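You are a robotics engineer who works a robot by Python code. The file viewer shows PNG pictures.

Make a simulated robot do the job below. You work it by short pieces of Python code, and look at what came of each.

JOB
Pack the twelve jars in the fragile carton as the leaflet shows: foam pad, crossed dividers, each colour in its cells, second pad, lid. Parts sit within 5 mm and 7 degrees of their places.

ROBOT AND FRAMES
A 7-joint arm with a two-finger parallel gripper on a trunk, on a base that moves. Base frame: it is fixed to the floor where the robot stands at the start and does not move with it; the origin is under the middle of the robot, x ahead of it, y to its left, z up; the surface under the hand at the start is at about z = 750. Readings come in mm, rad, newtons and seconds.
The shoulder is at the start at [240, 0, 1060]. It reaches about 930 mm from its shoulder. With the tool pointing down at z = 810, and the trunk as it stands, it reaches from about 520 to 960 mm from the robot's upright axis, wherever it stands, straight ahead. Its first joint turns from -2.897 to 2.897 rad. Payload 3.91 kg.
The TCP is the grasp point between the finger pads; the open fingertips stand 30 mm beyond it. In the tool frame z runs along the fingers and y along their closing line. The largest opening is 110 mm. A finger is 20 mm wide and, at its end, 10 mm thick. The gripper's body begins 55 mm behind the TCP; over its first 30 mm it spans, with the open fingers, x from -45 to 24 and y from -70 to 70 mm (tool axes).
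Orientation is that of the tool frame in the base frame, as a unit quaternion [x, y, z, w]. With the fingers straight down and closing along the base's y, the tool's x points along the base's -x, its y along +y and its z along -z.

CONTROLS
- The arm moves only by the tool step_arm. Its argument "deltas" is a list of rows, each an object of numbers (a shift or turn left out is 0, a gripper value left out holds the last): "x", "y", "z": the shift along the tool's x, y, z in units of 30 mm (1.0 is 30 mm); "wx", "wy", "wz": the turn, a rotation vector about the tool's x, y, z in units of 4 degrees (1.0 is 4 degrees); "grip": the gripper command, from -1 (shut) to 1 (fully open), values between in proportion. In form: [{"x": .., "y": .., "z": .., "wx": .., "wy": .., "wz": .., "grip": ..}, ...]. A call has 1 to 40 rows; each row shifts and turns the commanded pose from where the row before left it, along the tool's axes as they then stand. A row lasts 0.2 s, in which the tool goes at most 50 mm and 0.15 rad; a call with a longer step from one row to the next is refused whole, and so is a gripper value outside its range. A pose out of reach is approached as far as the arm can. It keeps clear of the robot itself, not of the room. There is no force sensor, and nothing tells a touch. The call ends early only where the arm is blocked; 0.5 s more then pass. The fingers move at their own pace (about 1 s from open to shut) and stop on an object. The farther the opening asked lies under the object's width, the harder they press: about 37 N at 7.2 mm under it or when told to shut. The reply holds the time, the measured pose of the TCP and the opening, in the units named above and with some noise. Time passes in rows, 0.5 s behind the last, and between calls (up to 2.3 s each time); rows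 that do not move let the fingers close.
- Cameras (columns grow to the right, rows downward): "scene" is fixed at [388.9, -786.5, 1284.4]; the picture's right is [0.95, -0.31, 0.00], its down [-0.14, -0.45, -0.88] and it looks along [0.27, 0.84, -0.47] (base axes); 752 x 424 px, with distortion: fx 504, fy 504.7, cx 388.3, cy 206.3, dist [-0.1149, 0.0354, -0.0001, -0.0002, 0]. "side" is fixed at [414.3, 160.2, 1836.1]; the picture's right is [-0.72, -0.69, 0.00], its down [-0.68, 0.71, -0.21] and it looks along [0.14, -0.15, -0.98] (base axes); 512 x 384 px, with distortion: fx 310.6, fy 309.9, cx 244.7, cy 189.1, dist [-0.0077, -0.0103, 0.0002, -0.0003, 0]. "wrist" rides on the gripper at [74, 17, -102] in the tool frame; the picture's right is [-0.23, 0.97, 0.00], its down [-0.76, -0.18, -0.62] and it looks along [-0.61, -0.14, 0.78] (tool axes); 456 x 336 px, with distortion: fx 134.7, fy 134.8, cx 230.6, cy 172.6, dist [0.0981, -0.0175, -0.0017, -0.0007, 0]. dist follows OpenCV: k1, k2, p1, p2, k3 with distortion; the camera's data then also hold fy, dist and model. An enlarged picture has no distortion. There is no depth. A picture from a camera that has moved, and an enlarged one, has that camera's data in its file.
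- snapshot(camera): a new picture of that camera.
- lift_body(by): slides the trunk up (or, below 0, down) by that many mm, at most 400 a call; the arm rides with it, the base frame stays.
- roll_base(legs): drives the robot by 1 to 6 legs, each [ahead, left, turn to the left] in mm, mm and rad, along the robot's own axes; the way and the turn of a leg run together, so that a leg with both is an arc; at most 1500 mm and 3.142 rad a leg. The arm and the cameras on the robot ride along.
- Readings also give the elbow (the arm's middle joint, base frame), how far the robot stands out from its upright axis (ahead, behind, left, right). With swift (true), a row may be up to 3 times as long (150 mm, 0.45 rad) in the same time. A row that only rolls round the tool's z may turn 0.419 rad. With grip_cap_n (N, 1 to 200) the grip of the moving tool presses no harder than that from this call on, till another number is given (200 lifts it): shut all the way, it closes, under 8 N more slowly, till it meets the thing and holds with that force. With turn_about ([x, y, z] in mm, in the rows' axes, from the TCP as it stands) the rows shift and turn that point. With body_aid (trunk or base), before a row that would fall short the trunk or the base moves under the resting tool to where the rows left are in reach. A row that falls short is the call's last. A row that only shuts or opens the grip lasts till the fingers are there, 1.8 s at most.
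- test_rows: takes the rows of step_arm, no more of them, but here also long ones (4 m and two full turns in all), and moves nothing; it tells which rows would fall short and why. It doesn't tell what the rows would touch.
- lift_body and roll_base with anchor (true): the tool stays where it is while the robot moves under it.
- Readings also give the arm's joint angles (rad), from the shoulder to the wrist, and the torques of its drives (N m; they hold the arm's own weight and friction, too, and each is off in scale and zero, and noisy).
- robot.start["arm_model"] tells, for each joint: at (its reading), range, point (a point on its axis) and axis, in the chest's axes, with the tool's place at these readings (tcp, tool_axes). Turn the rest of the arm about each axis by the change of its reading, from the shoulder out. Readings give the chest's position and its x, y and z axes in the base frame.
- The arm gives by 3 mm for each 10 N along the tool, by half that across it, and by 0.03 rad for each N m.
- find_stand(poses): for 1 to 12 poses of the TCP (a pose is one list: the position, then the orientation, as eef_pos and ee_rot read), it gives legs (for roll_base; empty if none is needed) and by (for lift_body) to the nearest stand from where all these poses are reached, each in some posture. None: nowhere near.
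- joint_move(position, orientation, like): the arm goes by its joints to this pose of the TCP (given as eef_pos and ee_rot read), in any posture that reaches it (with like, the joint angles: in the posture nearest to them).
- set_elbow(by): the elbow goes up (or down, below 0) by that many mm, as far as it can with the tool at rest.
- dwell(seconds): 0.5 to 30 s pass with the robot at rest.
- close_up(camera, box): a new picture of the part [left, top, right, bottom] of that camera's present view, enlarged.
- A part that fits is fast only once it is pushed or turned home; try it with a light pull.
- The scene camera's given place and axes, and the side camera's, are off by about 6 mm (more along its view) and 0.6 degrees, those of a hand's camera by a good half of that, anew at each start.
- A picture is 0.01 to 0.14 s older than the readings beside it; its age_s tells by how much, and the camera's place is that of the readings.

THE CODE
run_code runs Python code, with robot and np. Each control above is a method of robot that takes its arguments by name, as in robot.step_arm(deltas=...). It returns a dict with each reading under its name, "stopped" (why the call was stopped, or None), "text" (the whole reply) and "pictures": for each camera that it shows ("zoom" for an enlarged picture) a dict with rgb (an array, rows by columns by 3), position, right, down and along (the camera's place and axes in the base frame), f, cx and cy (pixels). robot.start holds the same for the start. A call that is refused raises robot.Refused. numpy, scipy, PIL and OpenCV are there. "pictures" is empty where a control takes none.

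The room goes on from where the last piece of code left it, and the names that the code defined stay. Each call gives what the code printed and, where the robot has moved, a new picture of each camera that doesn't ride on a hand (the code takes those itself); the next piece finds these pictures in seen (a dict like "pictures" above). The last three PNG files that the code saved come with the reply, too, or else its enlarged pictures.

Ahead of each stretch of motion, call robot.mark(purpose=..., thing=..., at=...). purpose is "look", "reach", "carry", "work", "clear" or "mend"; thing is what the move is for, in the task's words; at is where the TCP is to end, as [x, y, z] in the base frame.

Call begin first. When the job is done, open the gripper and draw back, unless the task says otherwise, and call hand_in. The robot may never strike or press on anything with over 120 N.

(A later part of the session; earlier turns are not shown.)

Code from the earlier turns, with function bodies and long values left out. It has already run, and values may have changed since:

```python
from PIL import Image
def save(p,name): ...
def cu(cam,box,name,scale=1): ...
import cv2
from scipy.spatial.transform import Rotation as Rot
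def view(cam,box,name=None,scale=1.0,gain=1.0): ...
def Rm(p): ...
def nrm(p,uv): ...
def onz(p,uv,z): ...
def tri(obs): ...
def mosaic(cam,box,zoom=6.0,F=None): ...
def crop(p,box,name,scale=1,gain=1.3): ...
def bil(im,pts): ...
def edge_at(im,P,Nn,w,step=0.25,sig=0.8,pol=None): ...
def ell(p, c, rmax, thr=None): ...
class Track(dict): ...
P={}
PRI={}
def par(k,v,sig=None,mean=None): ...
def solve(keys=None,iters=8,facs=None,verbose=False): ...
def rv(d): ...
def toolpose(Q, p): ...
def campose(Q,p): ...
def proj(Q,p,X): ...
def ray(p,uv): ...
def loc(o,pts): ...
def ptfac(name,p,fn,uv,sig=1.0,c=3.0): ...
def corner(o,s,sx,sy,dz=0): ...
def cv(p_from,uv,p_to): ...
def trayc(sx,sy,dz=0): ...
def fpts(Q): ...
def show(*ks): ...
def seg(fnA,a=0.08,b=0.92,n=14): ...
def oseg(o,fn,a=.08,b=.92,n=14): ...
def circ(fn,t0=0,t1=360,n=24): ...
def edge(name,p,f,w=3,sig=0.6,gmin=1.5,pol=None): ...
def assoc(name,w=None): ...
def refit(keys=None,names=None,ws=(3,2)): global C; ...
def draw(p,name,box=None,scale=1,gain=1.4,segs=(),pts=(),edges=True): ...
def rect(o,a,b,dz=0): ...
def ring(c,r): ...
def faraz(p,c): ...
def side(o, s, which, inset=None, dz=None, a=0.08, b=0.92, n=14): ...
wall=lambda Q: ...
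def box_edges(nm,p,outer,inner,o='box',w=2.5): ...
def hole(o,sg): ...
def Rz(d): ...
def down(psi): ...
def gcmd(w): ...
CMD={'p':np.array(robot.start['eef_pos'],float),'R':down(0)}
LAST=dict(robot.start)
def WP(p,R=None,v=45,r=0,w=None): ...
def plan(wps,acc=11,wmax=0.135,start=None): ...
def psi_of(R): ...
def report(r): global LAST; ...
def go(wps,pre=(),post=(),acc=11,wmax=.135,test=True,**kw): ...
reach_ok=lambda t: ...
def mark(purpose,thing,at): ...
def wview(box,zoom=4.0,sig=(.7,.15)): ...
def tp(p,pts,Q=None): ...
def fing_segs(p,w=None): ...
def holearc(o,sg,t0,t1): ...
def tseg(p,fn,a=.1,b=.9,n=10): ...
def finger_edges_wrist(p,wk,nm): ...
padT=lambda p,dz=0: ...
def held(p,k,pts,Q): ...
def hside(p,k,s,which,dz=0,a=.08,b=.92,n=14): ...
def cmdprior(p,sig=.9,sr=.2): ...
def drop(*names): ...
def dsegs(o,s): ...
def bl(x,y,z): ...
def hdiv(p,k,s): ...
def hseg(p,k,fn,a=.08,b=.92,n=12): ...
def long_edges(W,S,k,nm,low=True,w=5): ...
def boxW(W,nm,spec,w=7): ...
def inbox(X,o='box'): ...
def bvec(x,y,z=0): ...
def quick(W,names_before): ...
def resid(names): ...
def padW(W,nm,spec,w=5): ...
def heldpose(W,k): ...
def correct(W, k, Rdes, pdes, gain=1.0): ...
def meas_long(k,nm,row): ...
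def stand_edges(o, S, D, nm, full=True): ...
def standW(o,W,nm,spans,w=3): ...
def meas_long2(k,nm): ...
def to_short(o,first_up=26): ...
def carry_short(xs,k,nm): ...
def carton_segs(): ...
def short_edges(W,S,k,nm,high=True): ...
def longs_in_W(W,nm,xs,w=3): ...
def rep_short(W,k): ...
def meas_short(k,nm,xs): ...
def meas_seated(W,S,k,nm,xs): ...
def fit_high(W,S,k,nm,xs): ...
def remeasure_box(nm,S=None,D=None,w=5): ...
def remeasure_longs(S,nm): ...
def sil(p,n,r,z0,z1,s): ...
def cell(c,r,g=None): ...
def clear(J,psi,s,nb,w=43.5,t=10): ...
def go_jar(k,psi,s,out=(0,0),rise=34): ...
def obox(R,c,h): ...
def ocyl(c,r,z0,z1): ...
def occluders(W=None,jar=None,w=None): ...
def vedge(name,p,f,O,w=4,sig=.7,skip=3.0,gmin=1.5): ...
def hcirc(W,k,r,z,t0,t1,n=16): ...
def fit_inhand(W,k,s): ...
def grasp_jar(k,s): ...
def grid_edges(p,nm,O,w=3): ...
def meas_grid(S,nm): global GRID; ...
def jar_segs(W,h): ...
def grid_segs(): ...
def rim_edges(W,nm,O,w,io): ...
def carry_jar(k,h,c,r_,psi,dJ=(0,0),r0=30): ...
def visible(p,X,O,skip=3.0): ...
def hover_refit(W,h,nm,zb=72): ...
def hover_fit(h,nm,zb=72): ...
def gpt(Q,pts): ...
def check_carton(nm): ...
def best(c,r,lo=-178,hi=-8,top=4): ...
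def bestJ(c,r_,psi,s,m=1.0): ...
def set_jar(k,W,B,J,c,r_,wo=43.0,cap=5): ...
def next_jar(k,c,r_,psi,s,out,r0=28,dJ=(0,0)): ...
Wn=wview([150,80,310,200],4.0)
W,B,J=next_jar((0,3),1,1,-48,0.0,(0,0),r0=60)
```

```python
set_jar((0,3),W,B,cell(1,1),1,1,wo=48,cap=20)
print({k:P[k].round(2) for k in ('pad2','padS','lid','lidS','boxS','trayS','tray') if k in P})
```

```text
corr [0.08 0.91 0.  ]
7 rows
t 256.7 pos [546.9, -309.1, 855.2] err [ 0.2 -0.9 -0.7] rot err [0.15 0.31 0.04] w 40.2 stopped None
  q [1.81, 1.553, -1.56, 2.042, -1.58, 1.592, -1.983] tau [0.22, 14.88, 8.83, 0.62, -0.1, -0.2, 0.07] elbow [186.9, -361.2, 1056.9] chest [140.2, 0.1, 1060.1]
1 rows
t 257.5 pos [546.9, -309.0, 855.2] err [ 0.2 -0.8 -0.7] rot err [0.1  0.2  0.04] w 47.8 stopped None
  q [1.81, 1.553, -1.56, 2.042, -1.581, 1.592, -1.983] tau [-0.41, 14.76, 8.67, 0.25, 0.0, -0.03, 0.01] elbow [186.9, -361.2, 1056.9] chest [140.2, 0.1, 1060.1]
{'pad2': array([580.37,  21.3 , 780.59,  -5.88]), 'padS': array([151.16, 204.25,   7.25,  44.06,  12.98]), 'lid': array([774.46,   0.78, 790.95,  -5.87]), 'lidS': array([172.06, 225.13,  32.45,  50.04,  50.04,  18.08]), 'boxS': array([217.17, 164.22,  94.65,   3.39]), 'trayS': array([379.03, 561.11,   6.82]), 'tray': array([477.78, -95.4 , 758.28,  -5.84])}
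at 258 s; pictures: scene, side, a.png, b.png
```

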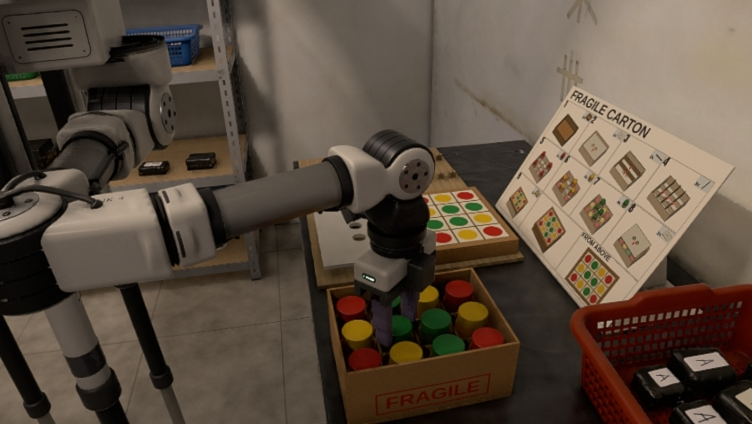

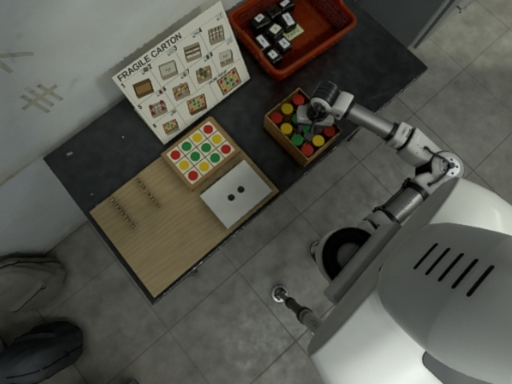

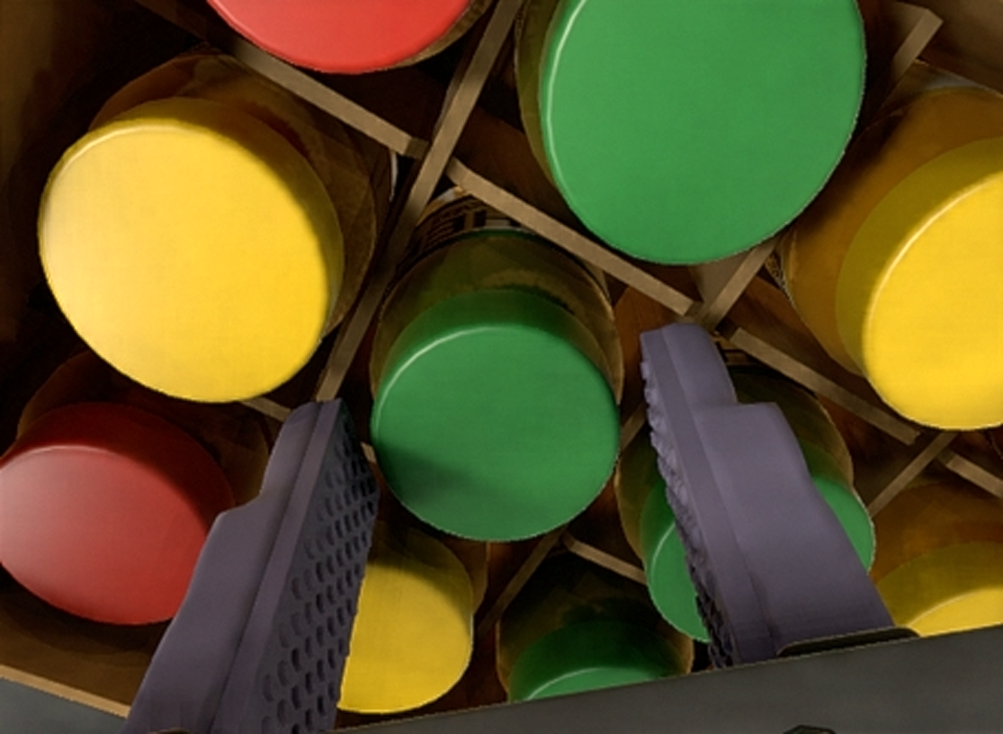

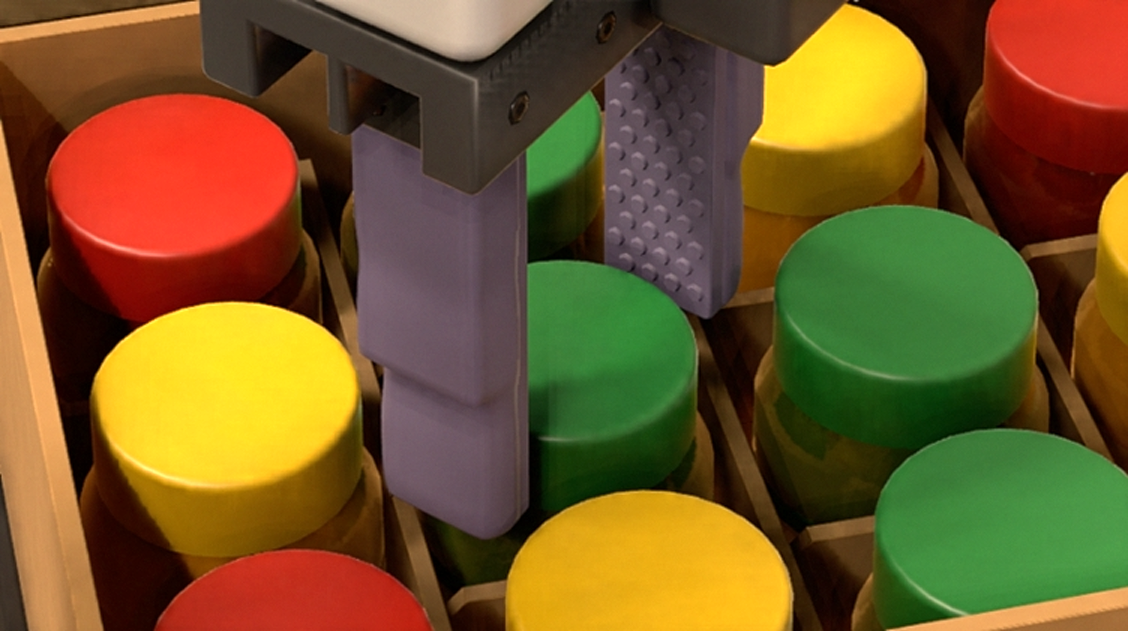

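```python
p0=CMD['p'].copy(); G=np.array([*P['pad2'][:2],P['pad2'][2]+23.6]); R2=down(P['pad2'][3])
mark('clear','green jar',p0+[0,0,60]); mark('reach','second pad',G)
go([WP(p0+[0,0,16],CMD['R'],v=12),WP(p0+[0,0,32],CMD['R'],v=22),WP([*p0[:2],925],r=36),WP([G[0],G[1]-10,890],r=50,w=34),WP(G+[0,0,36],R2,v=28),WP(G+[0,0,14]-[0.3,0,0],v=14)])
S=check_carton('x2')
W=wview([60,0,420,225],3.0); cmdprior(W); O=occluders(W); nn=[]
for e in['+x','-x','+y','-y']: nn+=vedge(('p2',e),W,side('pad2','padS',e,n=24),O,w=5)
for sg in(-1,1): nn+=vedge(('p2h',sg),W,hole('pad2',sg),O,w=4,skip=1)
old=P['pad2'].copy(); refit([W['id']],nn,ws=(5,3,2)); resid(nn)
R,t=toolpose(P,W); print('tool',t.round(2),'vs pad',(t-P['pad2'][:3]).round(2),np.degrees(Rot.from_matrix(R@R2.T).as_rotvec()).round(2))
draw(W,'a.png',scale=1.15,segs=fing_segs(W)); drop(*nn)
```

```text
16 rows
t 261.1 pos [581.2, 20.8, 818.7] err [ 1.1 -0.5  0.5] rot err [-0.11  0.12  0.15] w 34.5 stopped None
  q [1.114, 1.552, -1.688, 2.347, -1.663, 1.501, -1.803] tau [0.12, 12.56, 7.62, 1.05, -0.03, -0.08, -0.03] elbow [427.5, -308.7, 1049.9] chest [139.9, 0.7, 1062.8]
box [ 573.86 -311.14  844.62   -5.38] moved [ 0.   -0.04 -0.    0.  ]
grid [-1.07  0.1   0.04] 8
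(3, 2) off [-0.9 -1.4] res 0.19 | (3, 0) off [-0.6 -0.4] res 0.2 | (0, 0) off [ 0.9 -0.2] res 0.17 | (0, 2) off [ 1.2 -0.8] res 0.17 | (0, 1) off [0.9 0.5] res 0.09 | (3, 1) off [0.3 0. ] res 0.16 | (2, 2) off [0.7 0.3] res 0.05 | (1, 0) off [-0.6 -0.3] res 0.11 | (2, 0) off [ 0.9 -0.2] res 0.12 | (1, 2) off [-1.3  0.1] res 0.11 | (2, 1) off [ 0.8 -1.6] res 0.1 | (1, 1) off [-0.4 -2. ] res 0.16 | 
('p2', '-x') 24 -0.02 0.08 | ('p2', '+y') 22 -0.03 0.06 | ('p2', '-y') 22 0.08 0.06 | ('p2h', -1) 7 -0.03 0.25 | ('p2h', 1) 10 0.14 0.36 | 
tool [580.29  21.17 817.57] vs pad [-0.08 -0.13 36.98] [ 0.06 -0.06 -0.02]
at 261 s; pictures: scene, side, c.png, a.png
```

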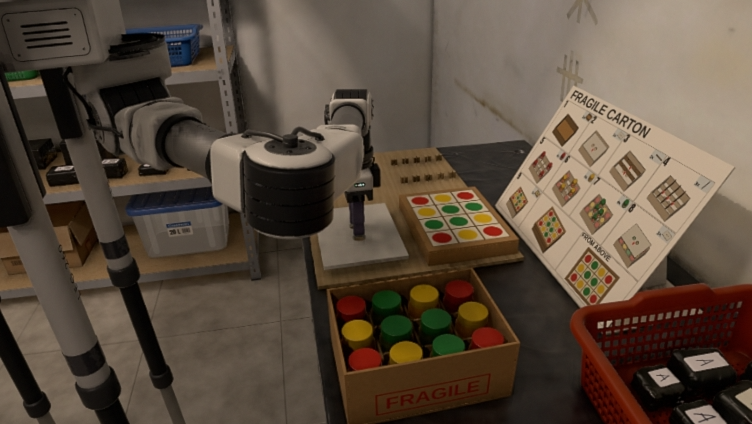

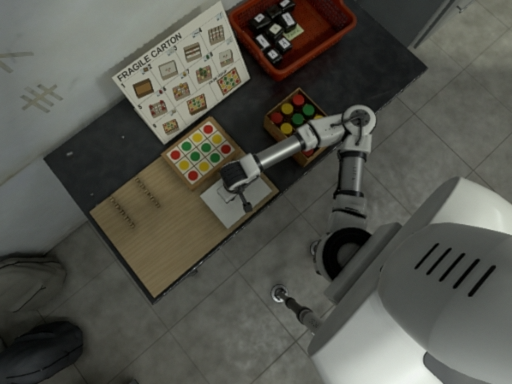

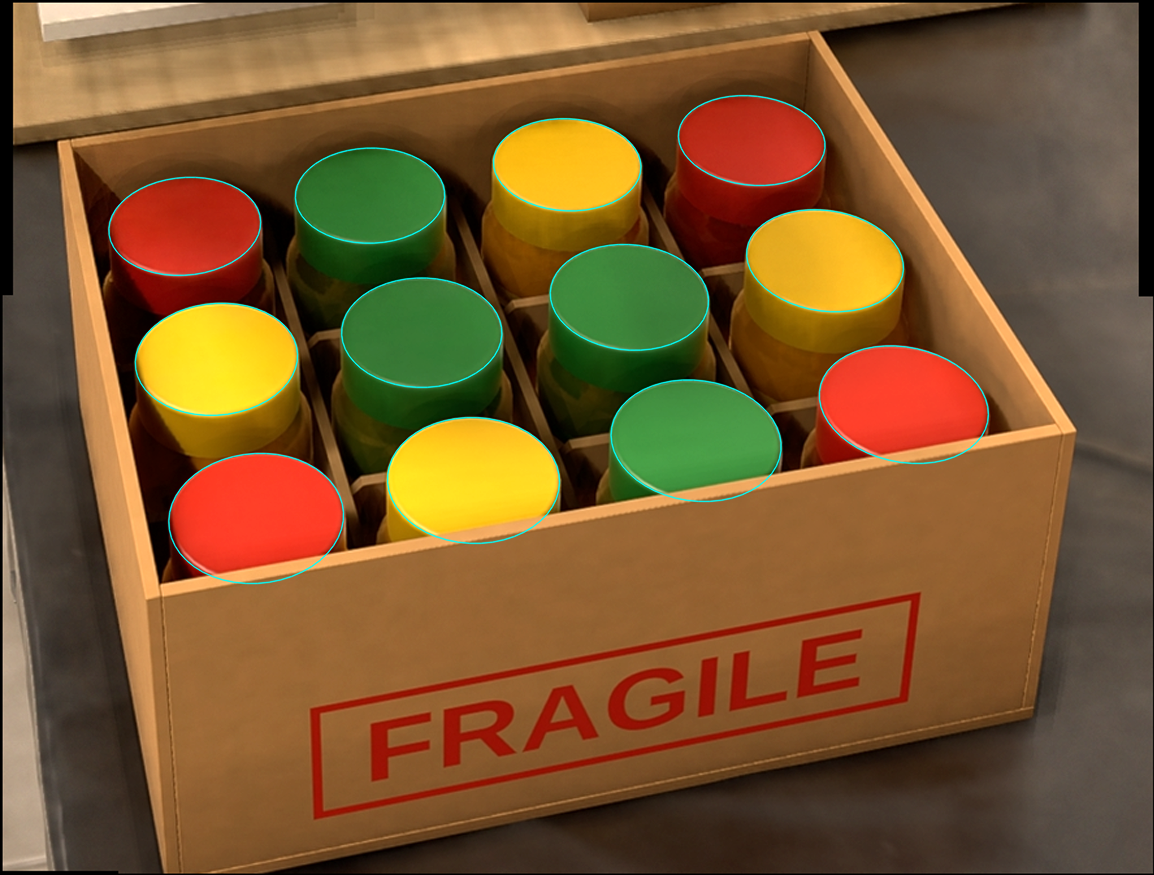

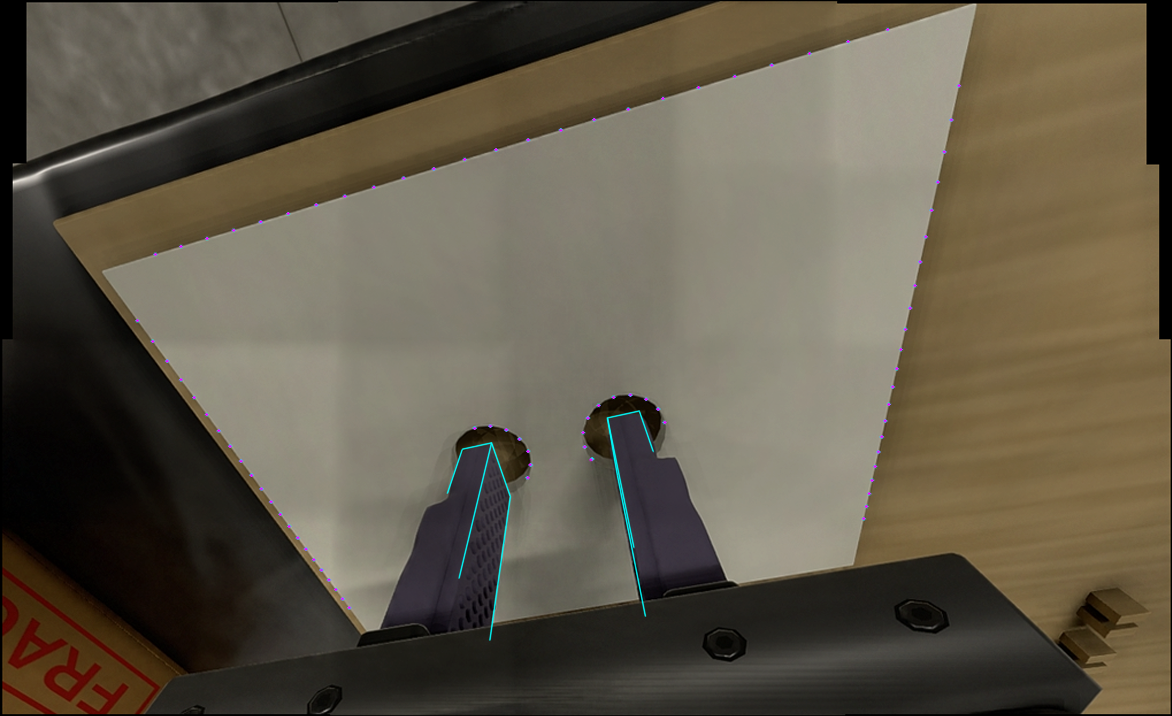

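```python
T=CMD['p']+[0,0.1,-13.4]; mark('reach','second pad',T)
go([WP(T,v=6)]); r=go([],post=[{'grip':-1}],grip_cap_n=20)
W=wview([60,0,420,225],3.0); cmdprior(W); O=occluders(W); nn=[]
par('hp2',[0,0,23.5,0,0,0],[1.5,1,1.5,.6,.6,1])
for e in['+x','-x','+y','-y']: nn+=vedge(('hp2',e),W,hside(W,'hp2','padS',e,n=24),O,w=5)
refit(['hp2'],nn,ws=(5,3,2)); resid(nn); print(P['hp2'].round(2))
draw(W,'a.png',scale=1.15,segs=fing_segs(W)); drop(*nn)
```

```text
3 rows
t 262.0 pos [578.8, 19.7, 803.1] err [-1.3 -1.7 -1.7] rot err [-0.11  0.12  0.15] w 34.5 stopped None
  q [1.114, 1.538, -1.726, 2.346, -1.7, 1.484, -1.799] tau [0.2, 12.4, 7.35, 1.4, -0.07, -0.12, 0.03] elbow [428.2, -306.0, 1046.5] chest [139.9, 0.7, 1062.8]
1 rows
t 263.4 pos [578.7, 19.7, 803.2] err [-1.4 -1.7 -1.6] rot err [-0.11  0.12  0.15] w 17.3 stopped None
  q [1.114, 1.538, -1.724, 2.346, -1.7, 1.484, -1.799] tau [-0.29, 12.39, 7.51, 1.06, -0.02, -0.05, -0.01] elbow [428.2, -306.0, 1046.5] chest [139.9, 0.7, 1062.8]
('hp2', '+x') 22 0.01 0.05 | ('hp2', '+y') 20 0.0 0.03 | ('hp2', '-y') 20 -0.02 0.08 | 
[-1.22 -0.26 22.4   0.18  0.09 -0.02]
at 263 s; pictures: scene, side, a.png
```

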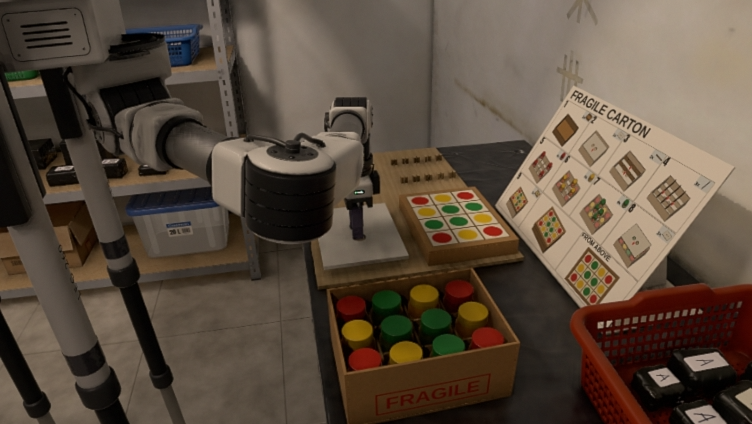

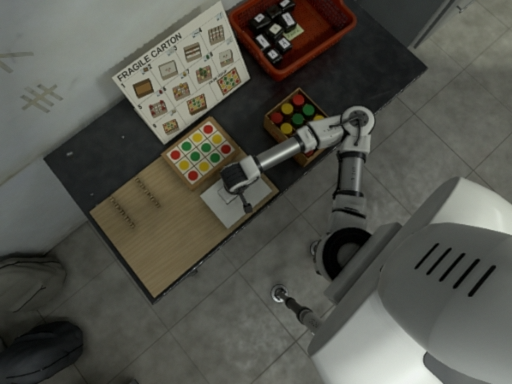

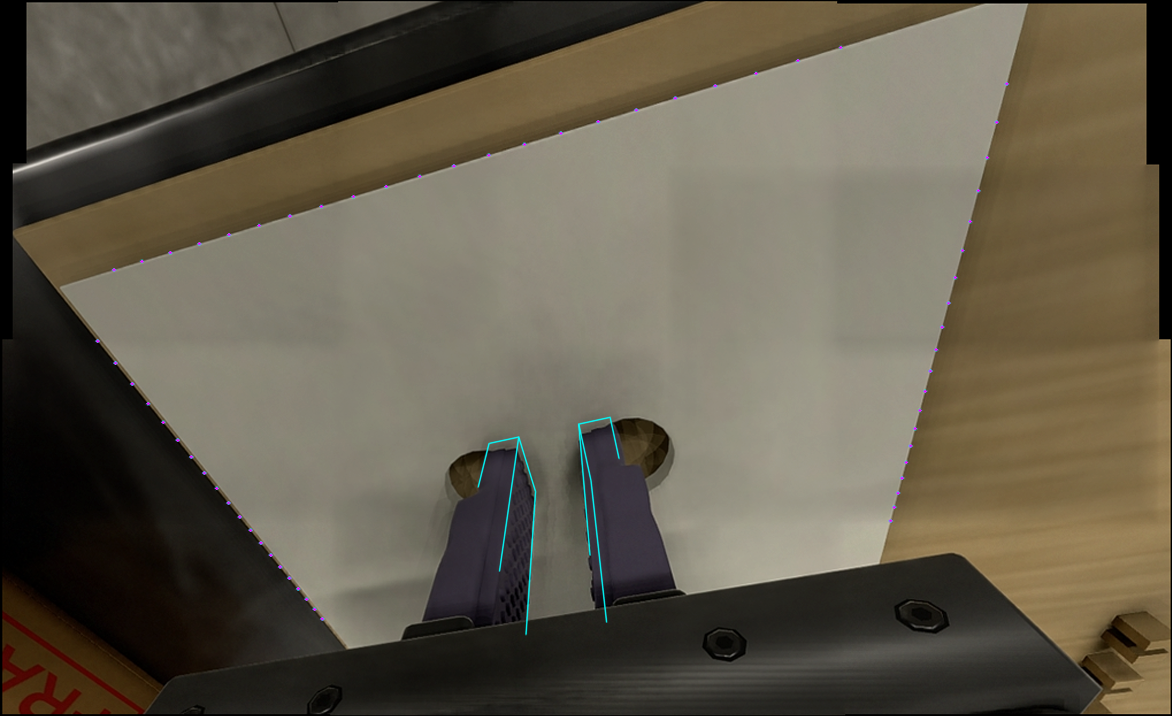

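```python
p0=CMD['p'].copy(); R3=down(P['box'][3]-90); e=P['hp2']; H=bl(0,0,879.0)-R3@[e[0],e[1],0]
mark('carry','second pad',bl(0,0,863.6))
go([WP(p0+[0,0,20],CMD['R'],v=11),WP([p0[0],p0[1]-8,915],r=55),WP(H+[0,0,32],r=18,v=42),WP(H+[0,0,14],R3,v=16),WP(H,v=10)])
W=wview([20,0,440,230],3.0); cmdprior(W); O=occluders(W); nn=[]
PRI['hp2']=(P['hp2'].copy(),np.array([.7,.3,.7,.7,.7,.4]))
for e in['+x','-x','+y','-y']: nn+=vedge(('hp2',e),W,hside(W,'hp2','padS',e,n=24),O,w=5)
refit(['hp2'],nn,ws=(5,3,2)); resid(nn); print(P['hp2'].round(2))
def padsegs(W): 
    A,B_=P['padS'][:2]/2; c=np.array([[A,B_],[A,-B_],[-A,-B_],[-A,B_],[A,B_]]); return [held(W,'hp2',np.c_[c,np.full(5,z)],P) for z in(0,7.5)]
print(inbox(padsegs(W)[1][:4]).round(1))
bx=np.array([[1,1],[1,-1],[-1,-1],[-1,1],[1,1]]); rims=[np.array([bl(*(c*h),P['box'][2]) for c in bx]) for h in([108.6,82.1],[105.2,78.7])]
draw(W,'a.png',scale=1.15,segs=rims[:1]); 
S=mosaic('scene',[315,235,530,400],4.0); draw(S,'b.png',scale=1.4,gain=1.5,segs=padsegs(W)[:1])
```

```text
19 rows
t 267.6 pos [573.9, -310.3, 876.7] err [-0.3 -0.3 -2.3] rot err [0.17 0.15 0.11] w 17.3 stopped None
  q [1.733, 1.607, -1.543, 1.967, -1.522, 1.585, -1.248] tau [-0.51, 14.88, 8.53, -0.27, -0.08, -0.07, 0.05] elbow [212.9, -362.2, 1076.8] chest [139.9, 0.7, 1062.5]
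('hp2', '+x') 21 0.0 0.1 | ('hp2', '+y') 20 -0.01 0.03 | ('hp2', '-y') 20 0.02 0.03 | 
[-1.18 -0.24 22.86 -0.09  0.03 -0.02]
[[ 102.2   75.5  845. ]
 [-102.    75.2  845.3]
 [-101.7  -76.   845.1]
 [ 102.5  -75.6  844.7]]
at 268 s; pictures: scene, side, a.png, b.png
```

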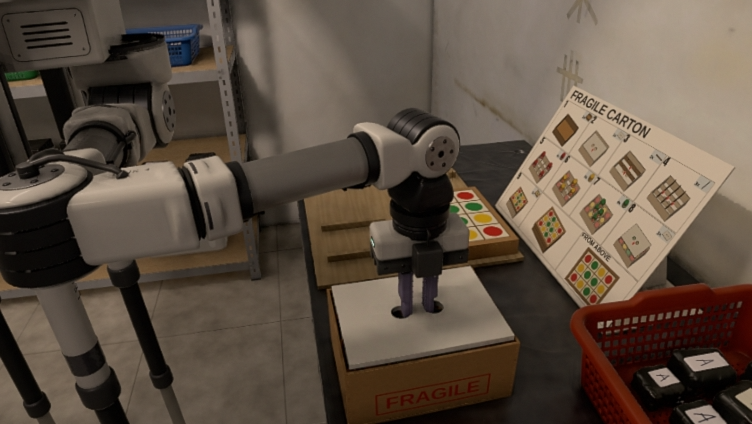

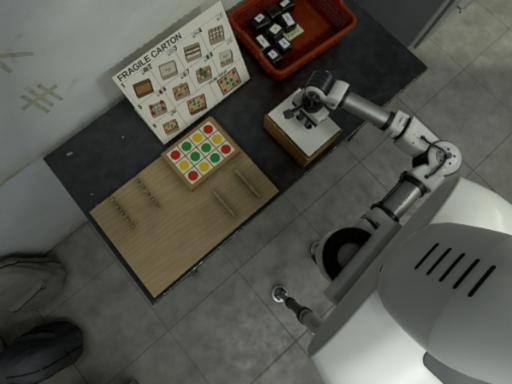

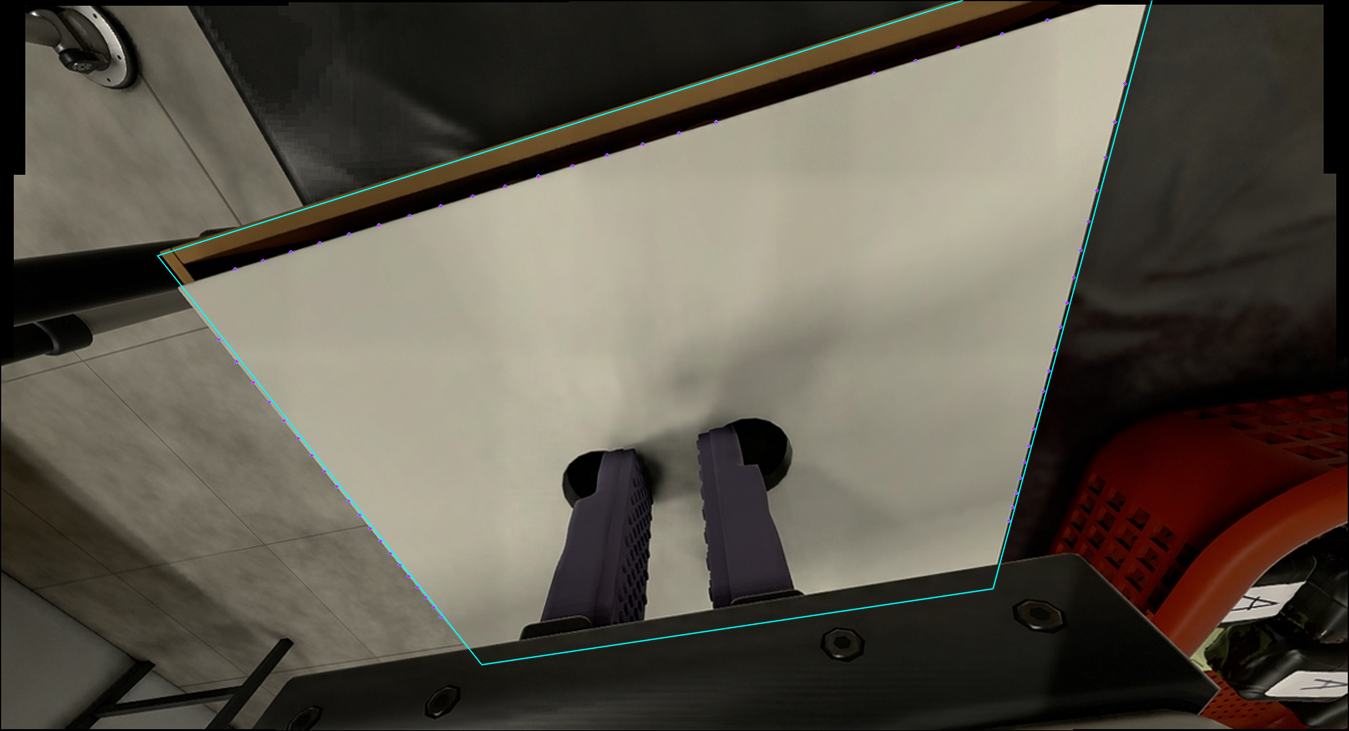

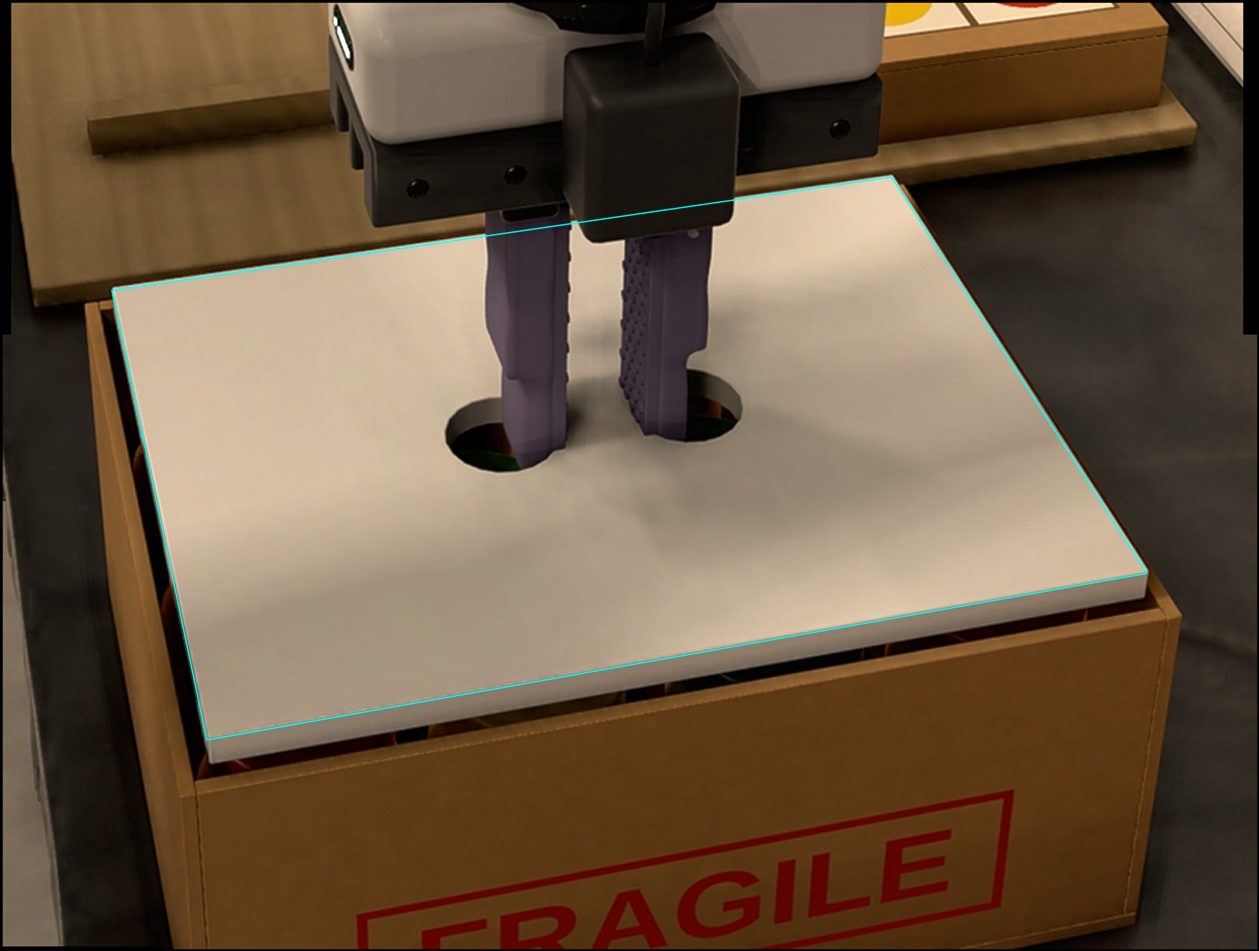

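```python
T=CMD['p']+bvec(-0.2,0.2)+[0,0,-11.0]; mark('carry','second pad',T)
go([WP(T,v=4.5)])
mark('clear','second pad',T); go([],post=[{'grip':gcmd(29)}])
view('scene',[315,235,530,400],'b.png',1.4,1.5)
```

```text
3 rows
t 268.5 pos [573.9, -311.4, 865.8] err [-0.2 -1.7 -2.2] rot err [0.25 0.07 0.27] w 17.3 stopped None
  q [1.737, 1.595, -1.562, 1.97, -1.539, 1.571, -1.246] tau [-0.37, 14.64, 8.44, -0.26, -0.14, -0.14, -0.01] elbow [214.1, -363.4, 1067.9] chest [139.9, 0.7, 1062.5]
1 rows
t 269.3 pos [573.9, -311.4, 865.7] err [-0.2 -1.7 -2.3] rot err [ 0.33  0.15 -0.21] w 29.0 stopped None
  q [1.737, 1.595, -1.562, 1.97, -1.539, 1.571, -1.239] tau [-0.07, 15.14, 8.82, 0.0, -0.03, -0.03, -0.01] elbow [214.1, -363.4, 1067.9] chest [139.9, 0.7, 1062.5]
at 269 s; pictures: scene, side, b.png
```

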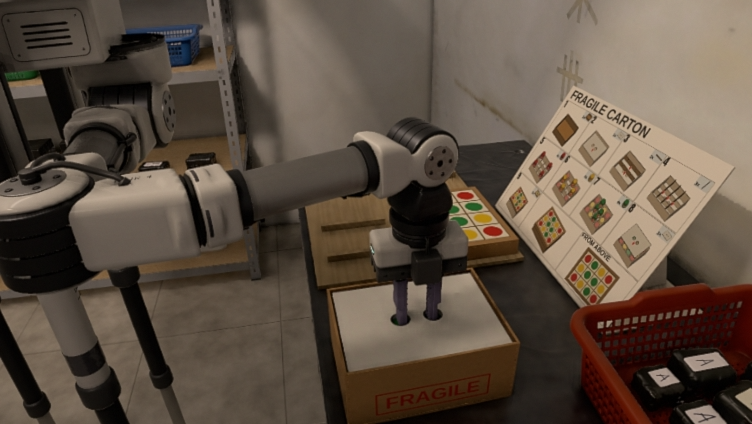

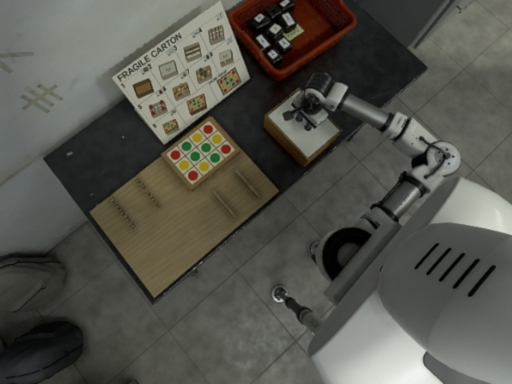

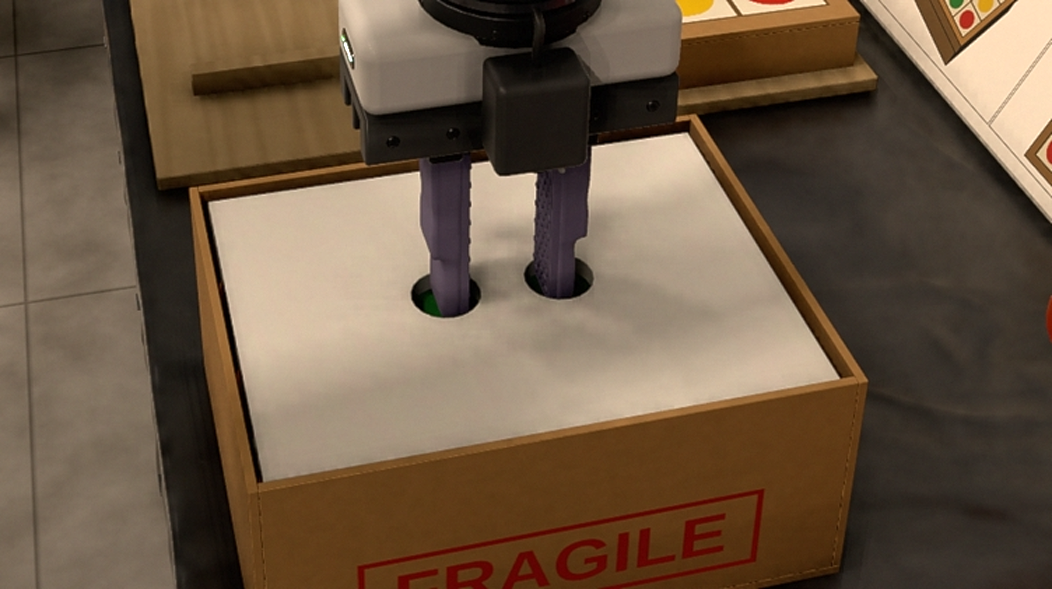

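```python
S1=view('side',[150,105,290,235],'a.png',1.6,1.5)
S2=view('scene',[300,170,440,300],'b.png',1.6,1.6)
S3=view('scene',[440,170,560,280],'c.png',1.6,1.6)
```

```text
at 269 s; pictures: a.png, b.png, c.png
```

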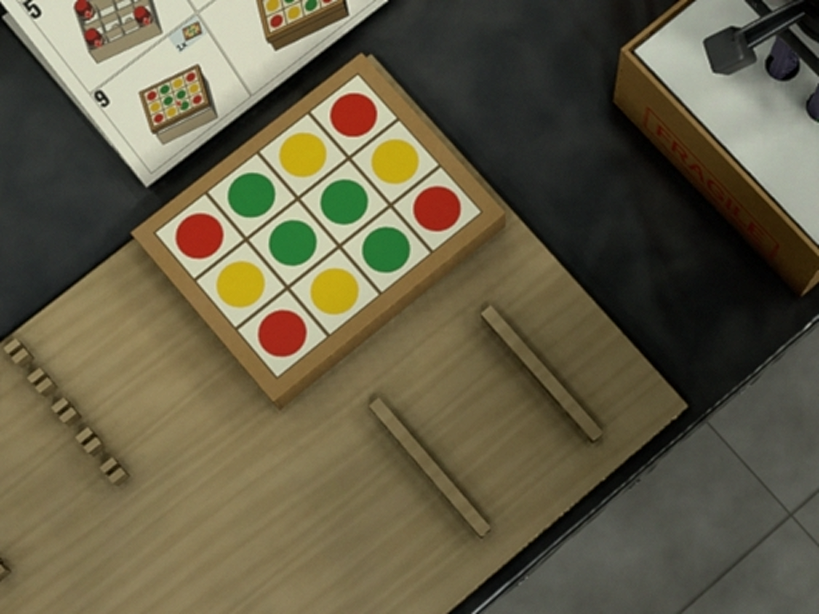

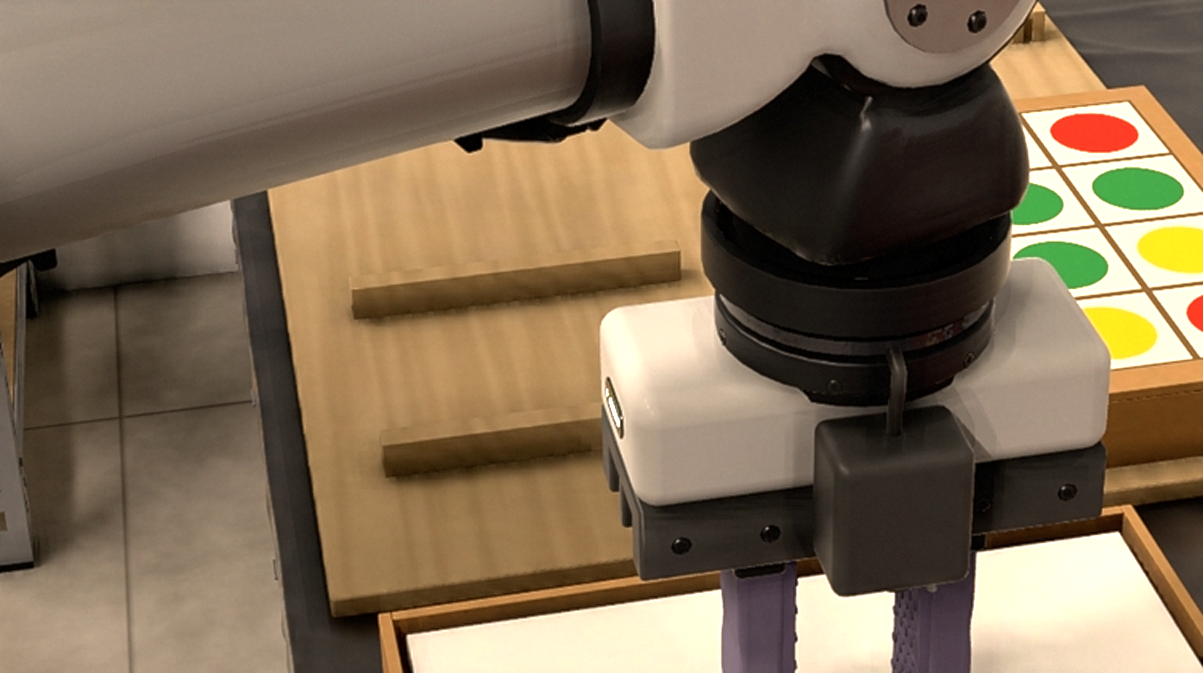

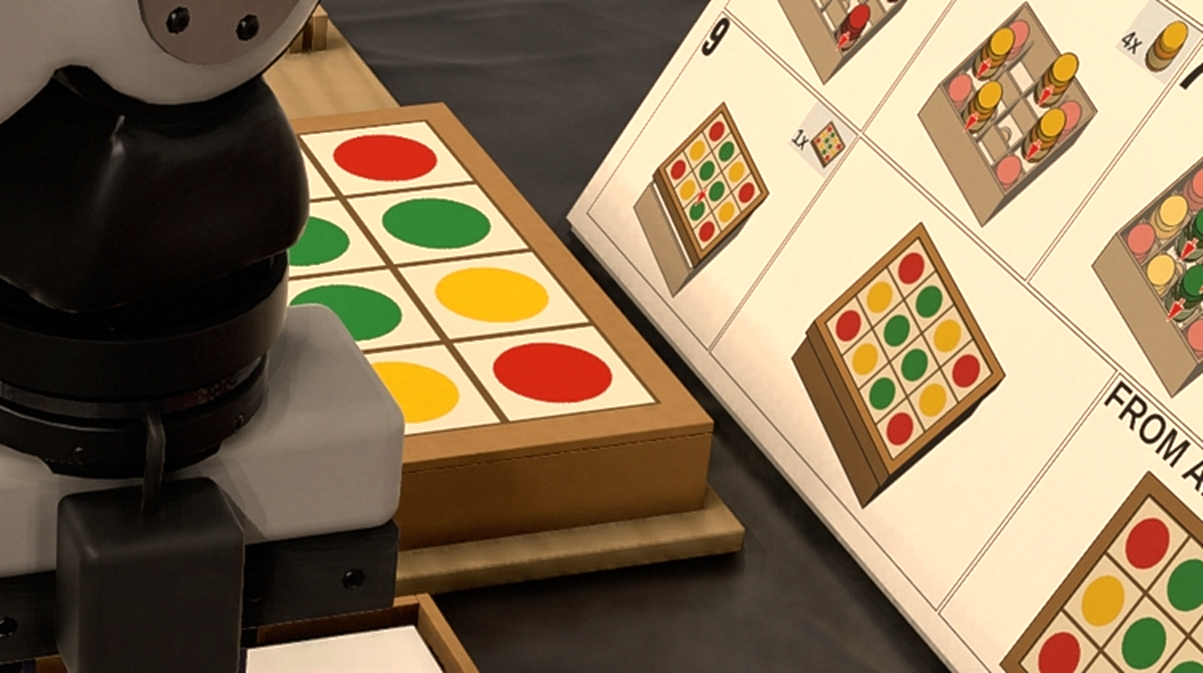

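```python
def tl(u,v,z=None):
    X=loc(P['tray'],[[u,v,0]])[0]; 
    if z is not None: X[2]=z
    return X
def intray(X):
    X=np.asarray(X,float).reshape(-1,3); d=X-P['tray'][:3]; o=d@Rz(P['tray'][3]); o[:,2]=X[:,2]; return o
def ortho(p,z,ur,vr,s=2.0,gain=1.6,grid=50):
    # picture: u up, v left
    U=np.arange(ur[1],ur[0],-1/s); V=np.arange(vr[1],vr[0],-1/s); uu,vv=np.meshgrid(U,V,indexing='ij')
    X=loc(P['tray'],np.c_[uu.ravel(),vv.ravel(),np.zeros(uu.size)]); X[:,2]=z; px=proj(P,p,X).astype(np.float32).reshape(*uu.shape,2)
    im=np.clip(cv2.remap(p['rgb'],px[...,0],px[...,1],cv2.INTER_CUBIC)*float(gain),0,255).astype(np.uint8)
    if grid:
        for u in np.arange(np.ceil(ur[0]/grid)*grid,ur[1],grid):
            y=int(round((ur[1]-u)*s)); im[y:y+1,::4]=(0,255,255); cv2.putText(im,str(int(u)),(2,y-2),0,.4,(0,255,255))
        for v in np.arange(np.ceil(vr[0]/grid)*grid,vr[1],grid):
            x=int(round((vr[1]-v)*s)); im[::4,x:x+1]=(0,255,255); cv2.putText(im,str(int(v)),(x+2,12),0,.4,(0,255,255))
    return im
SD=mosaic('side',[130,40,350,270],6.0); SC=mosaic('scene',[290,150,640,424],4.0)
Image.fromarray(ortho(SD,750.6,(-60,480),(-320,380),1.8)).save('a.png')
Image.fromarray(ortho(SC,750.6,(-60,480),(-320,380),1.8)).save('b.png')
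Image.fromarray(np.vstack([ortho(SD,773,(10,170),(30,230),4,grid=10),ortho(SC,773,(10,170),(30,230),4,grid=10)])).save('c.png')
```

```text
at 269 s; pictures: a.png, b.png, c.png
```

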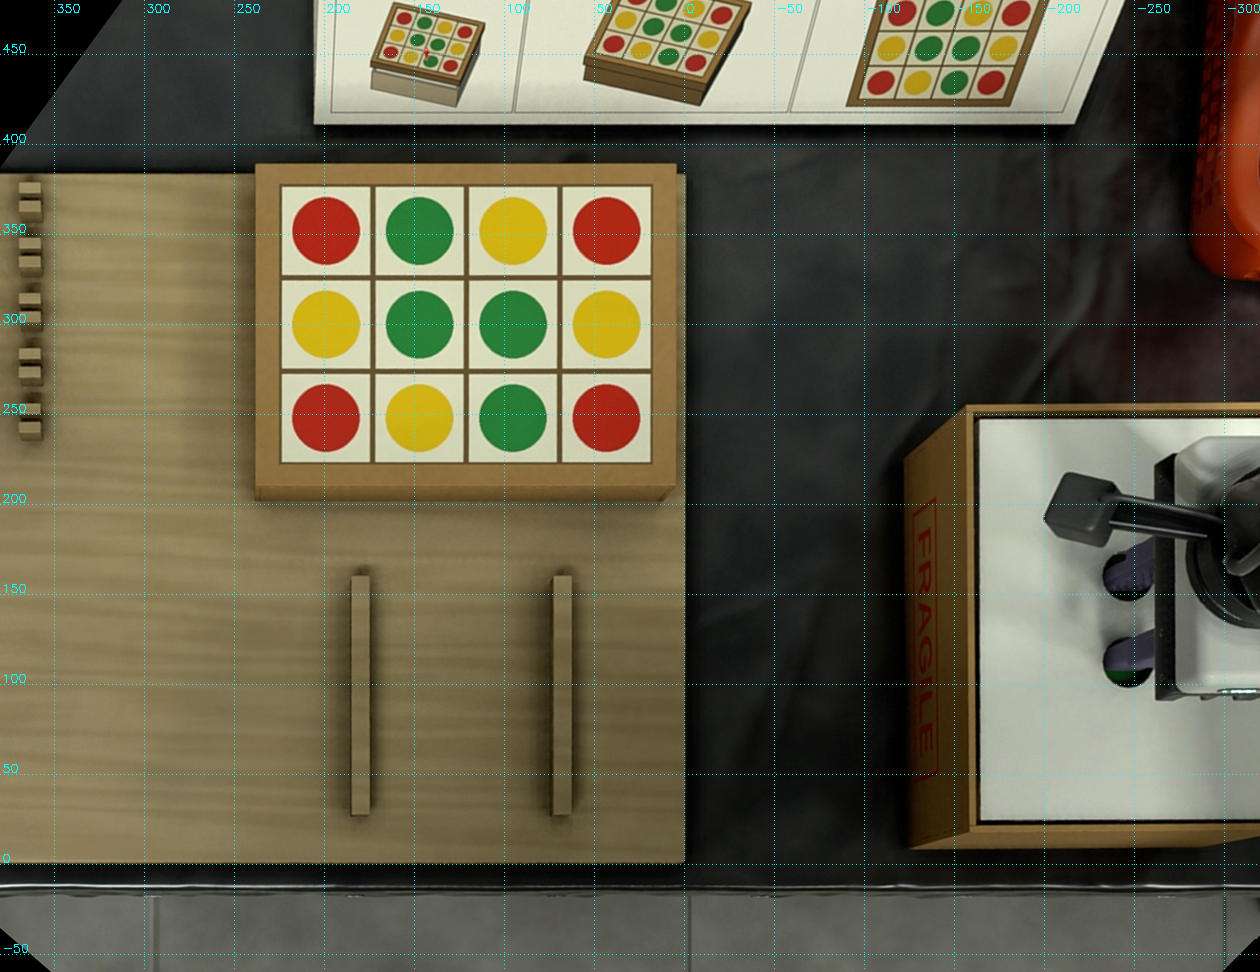

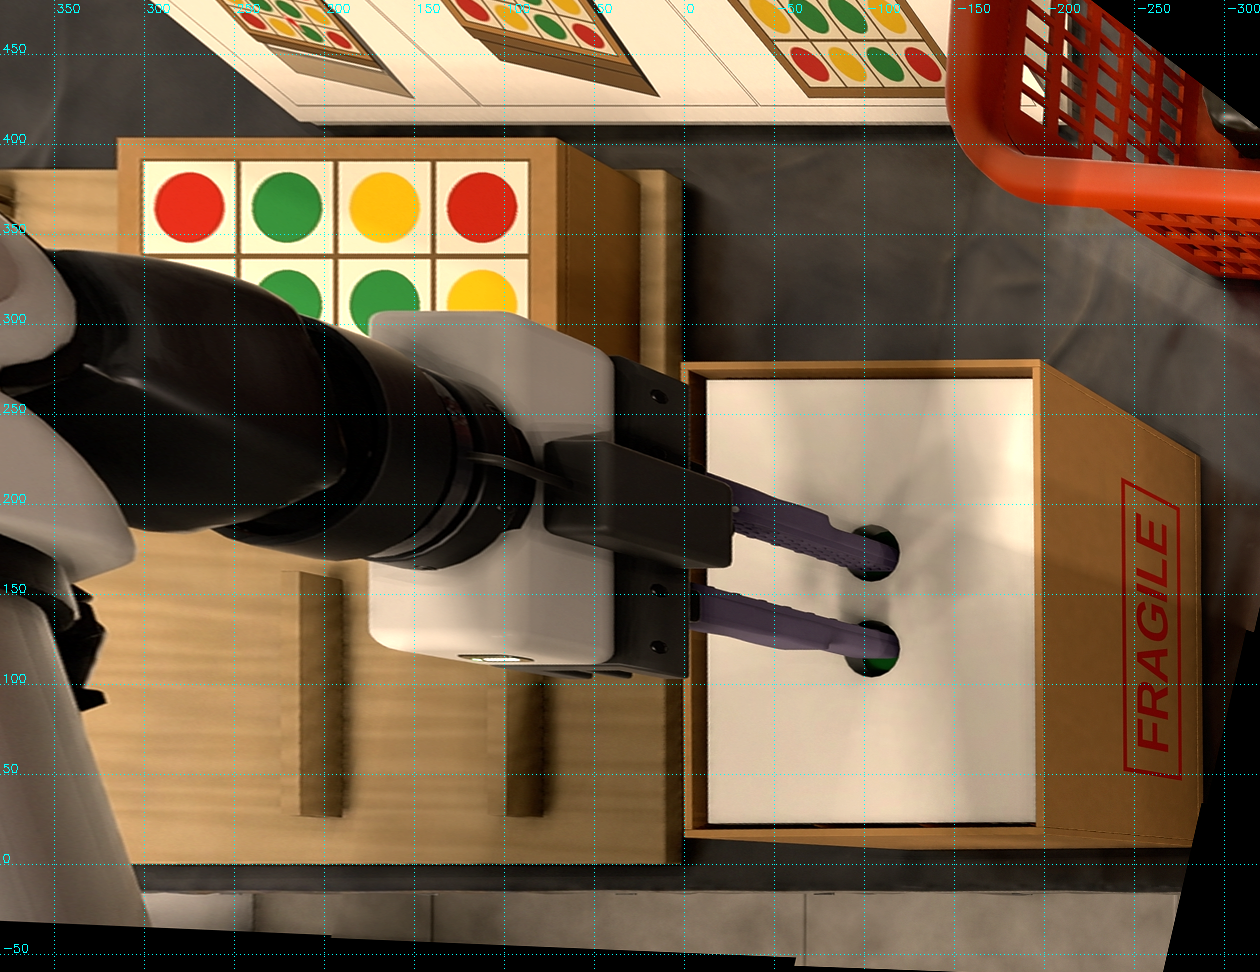

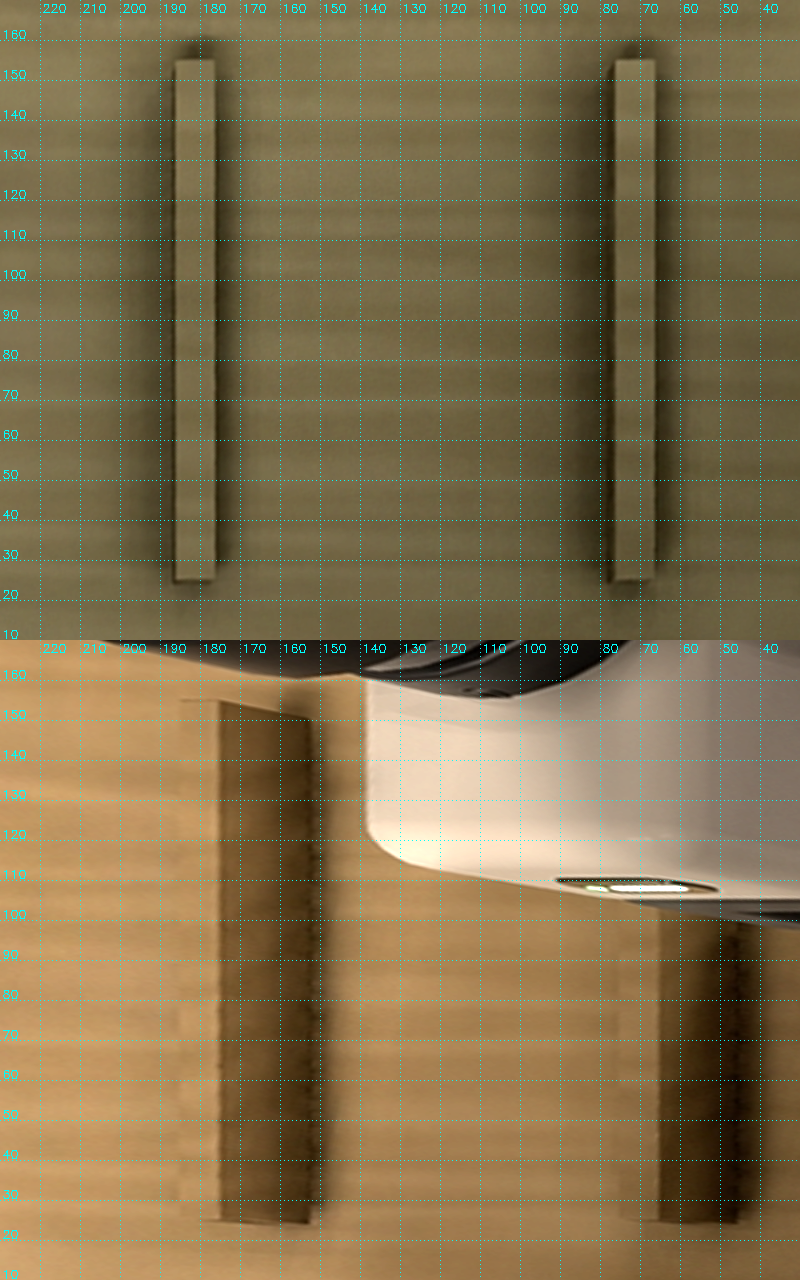

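```python
Sa=view('side',[100,0,270,150],None,1.0); Sb=view('scene',[480,70,752,330],None,1.0)
# leaflet plane: foot at u=411, find the lean that makes both cameras agree
def leaf_img(p,lean,s=1.5):
    A=np.arange(340,-10,-1/s); V=np.arange(230,-240,-1/s); aa,vv=np.meshgrid(A,V,indexing='ij')
    X=loc(P['tray'],np.c_[411+aa.ravel()*np.cos(np.radians(lean)),vv.ravel(),np.zeros(aa.size)]); X[:,2]=751.5+aa.ravel()*np.sin(np.radians(lean))
    px=proj(P,p,X).astype(np.float32).reshape(*aa.shape,2); return cv2.remap(p['rgb'],px[...,0],px[...,1],cv2.INTER_CUBIC)
best_=[]
for lean in range(30,75,2):
    a,b=[cv2.cvtColor(leaf_img(p,lean),cv2.COLOR_RGB2GRAY)[100:480,60:640].astype(float) for p in(Sa,Sb)]
    a-=cv2.GaussianBlur(a,(0,0),25); b-=cv2.GaussianBlur(b,(0,0),25); best_.append((round(np.corrcoef(a.ravel(),b.ravel())[0,1],2),lean))
print(sorted(best_)[-3:])
print('lid',intray(P['lid'][:3]).round(1),P['lid'][3]-P['tray'][3]); print('box corners',intray([bl(a*108.5,b*82,750) for a in(-1,1) for b in(-1,1)]).round(1))
```

```text
[(np.float64(0.36), 64), (np.float64(0.47), 60), (np.float64(0.6), 62)]
lid [[285.4 125.9 790.9]] -0.024063546357201204
box corners [[   9.7 -287.7  750. ]
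 [   8.4 -123.7  750. ]
 [ 226.7 -286.   750. ]
 [ 225.4 -122.   750. ]]
at 269 s; pictures: 947_zoom.png, 948_zoom.png
```

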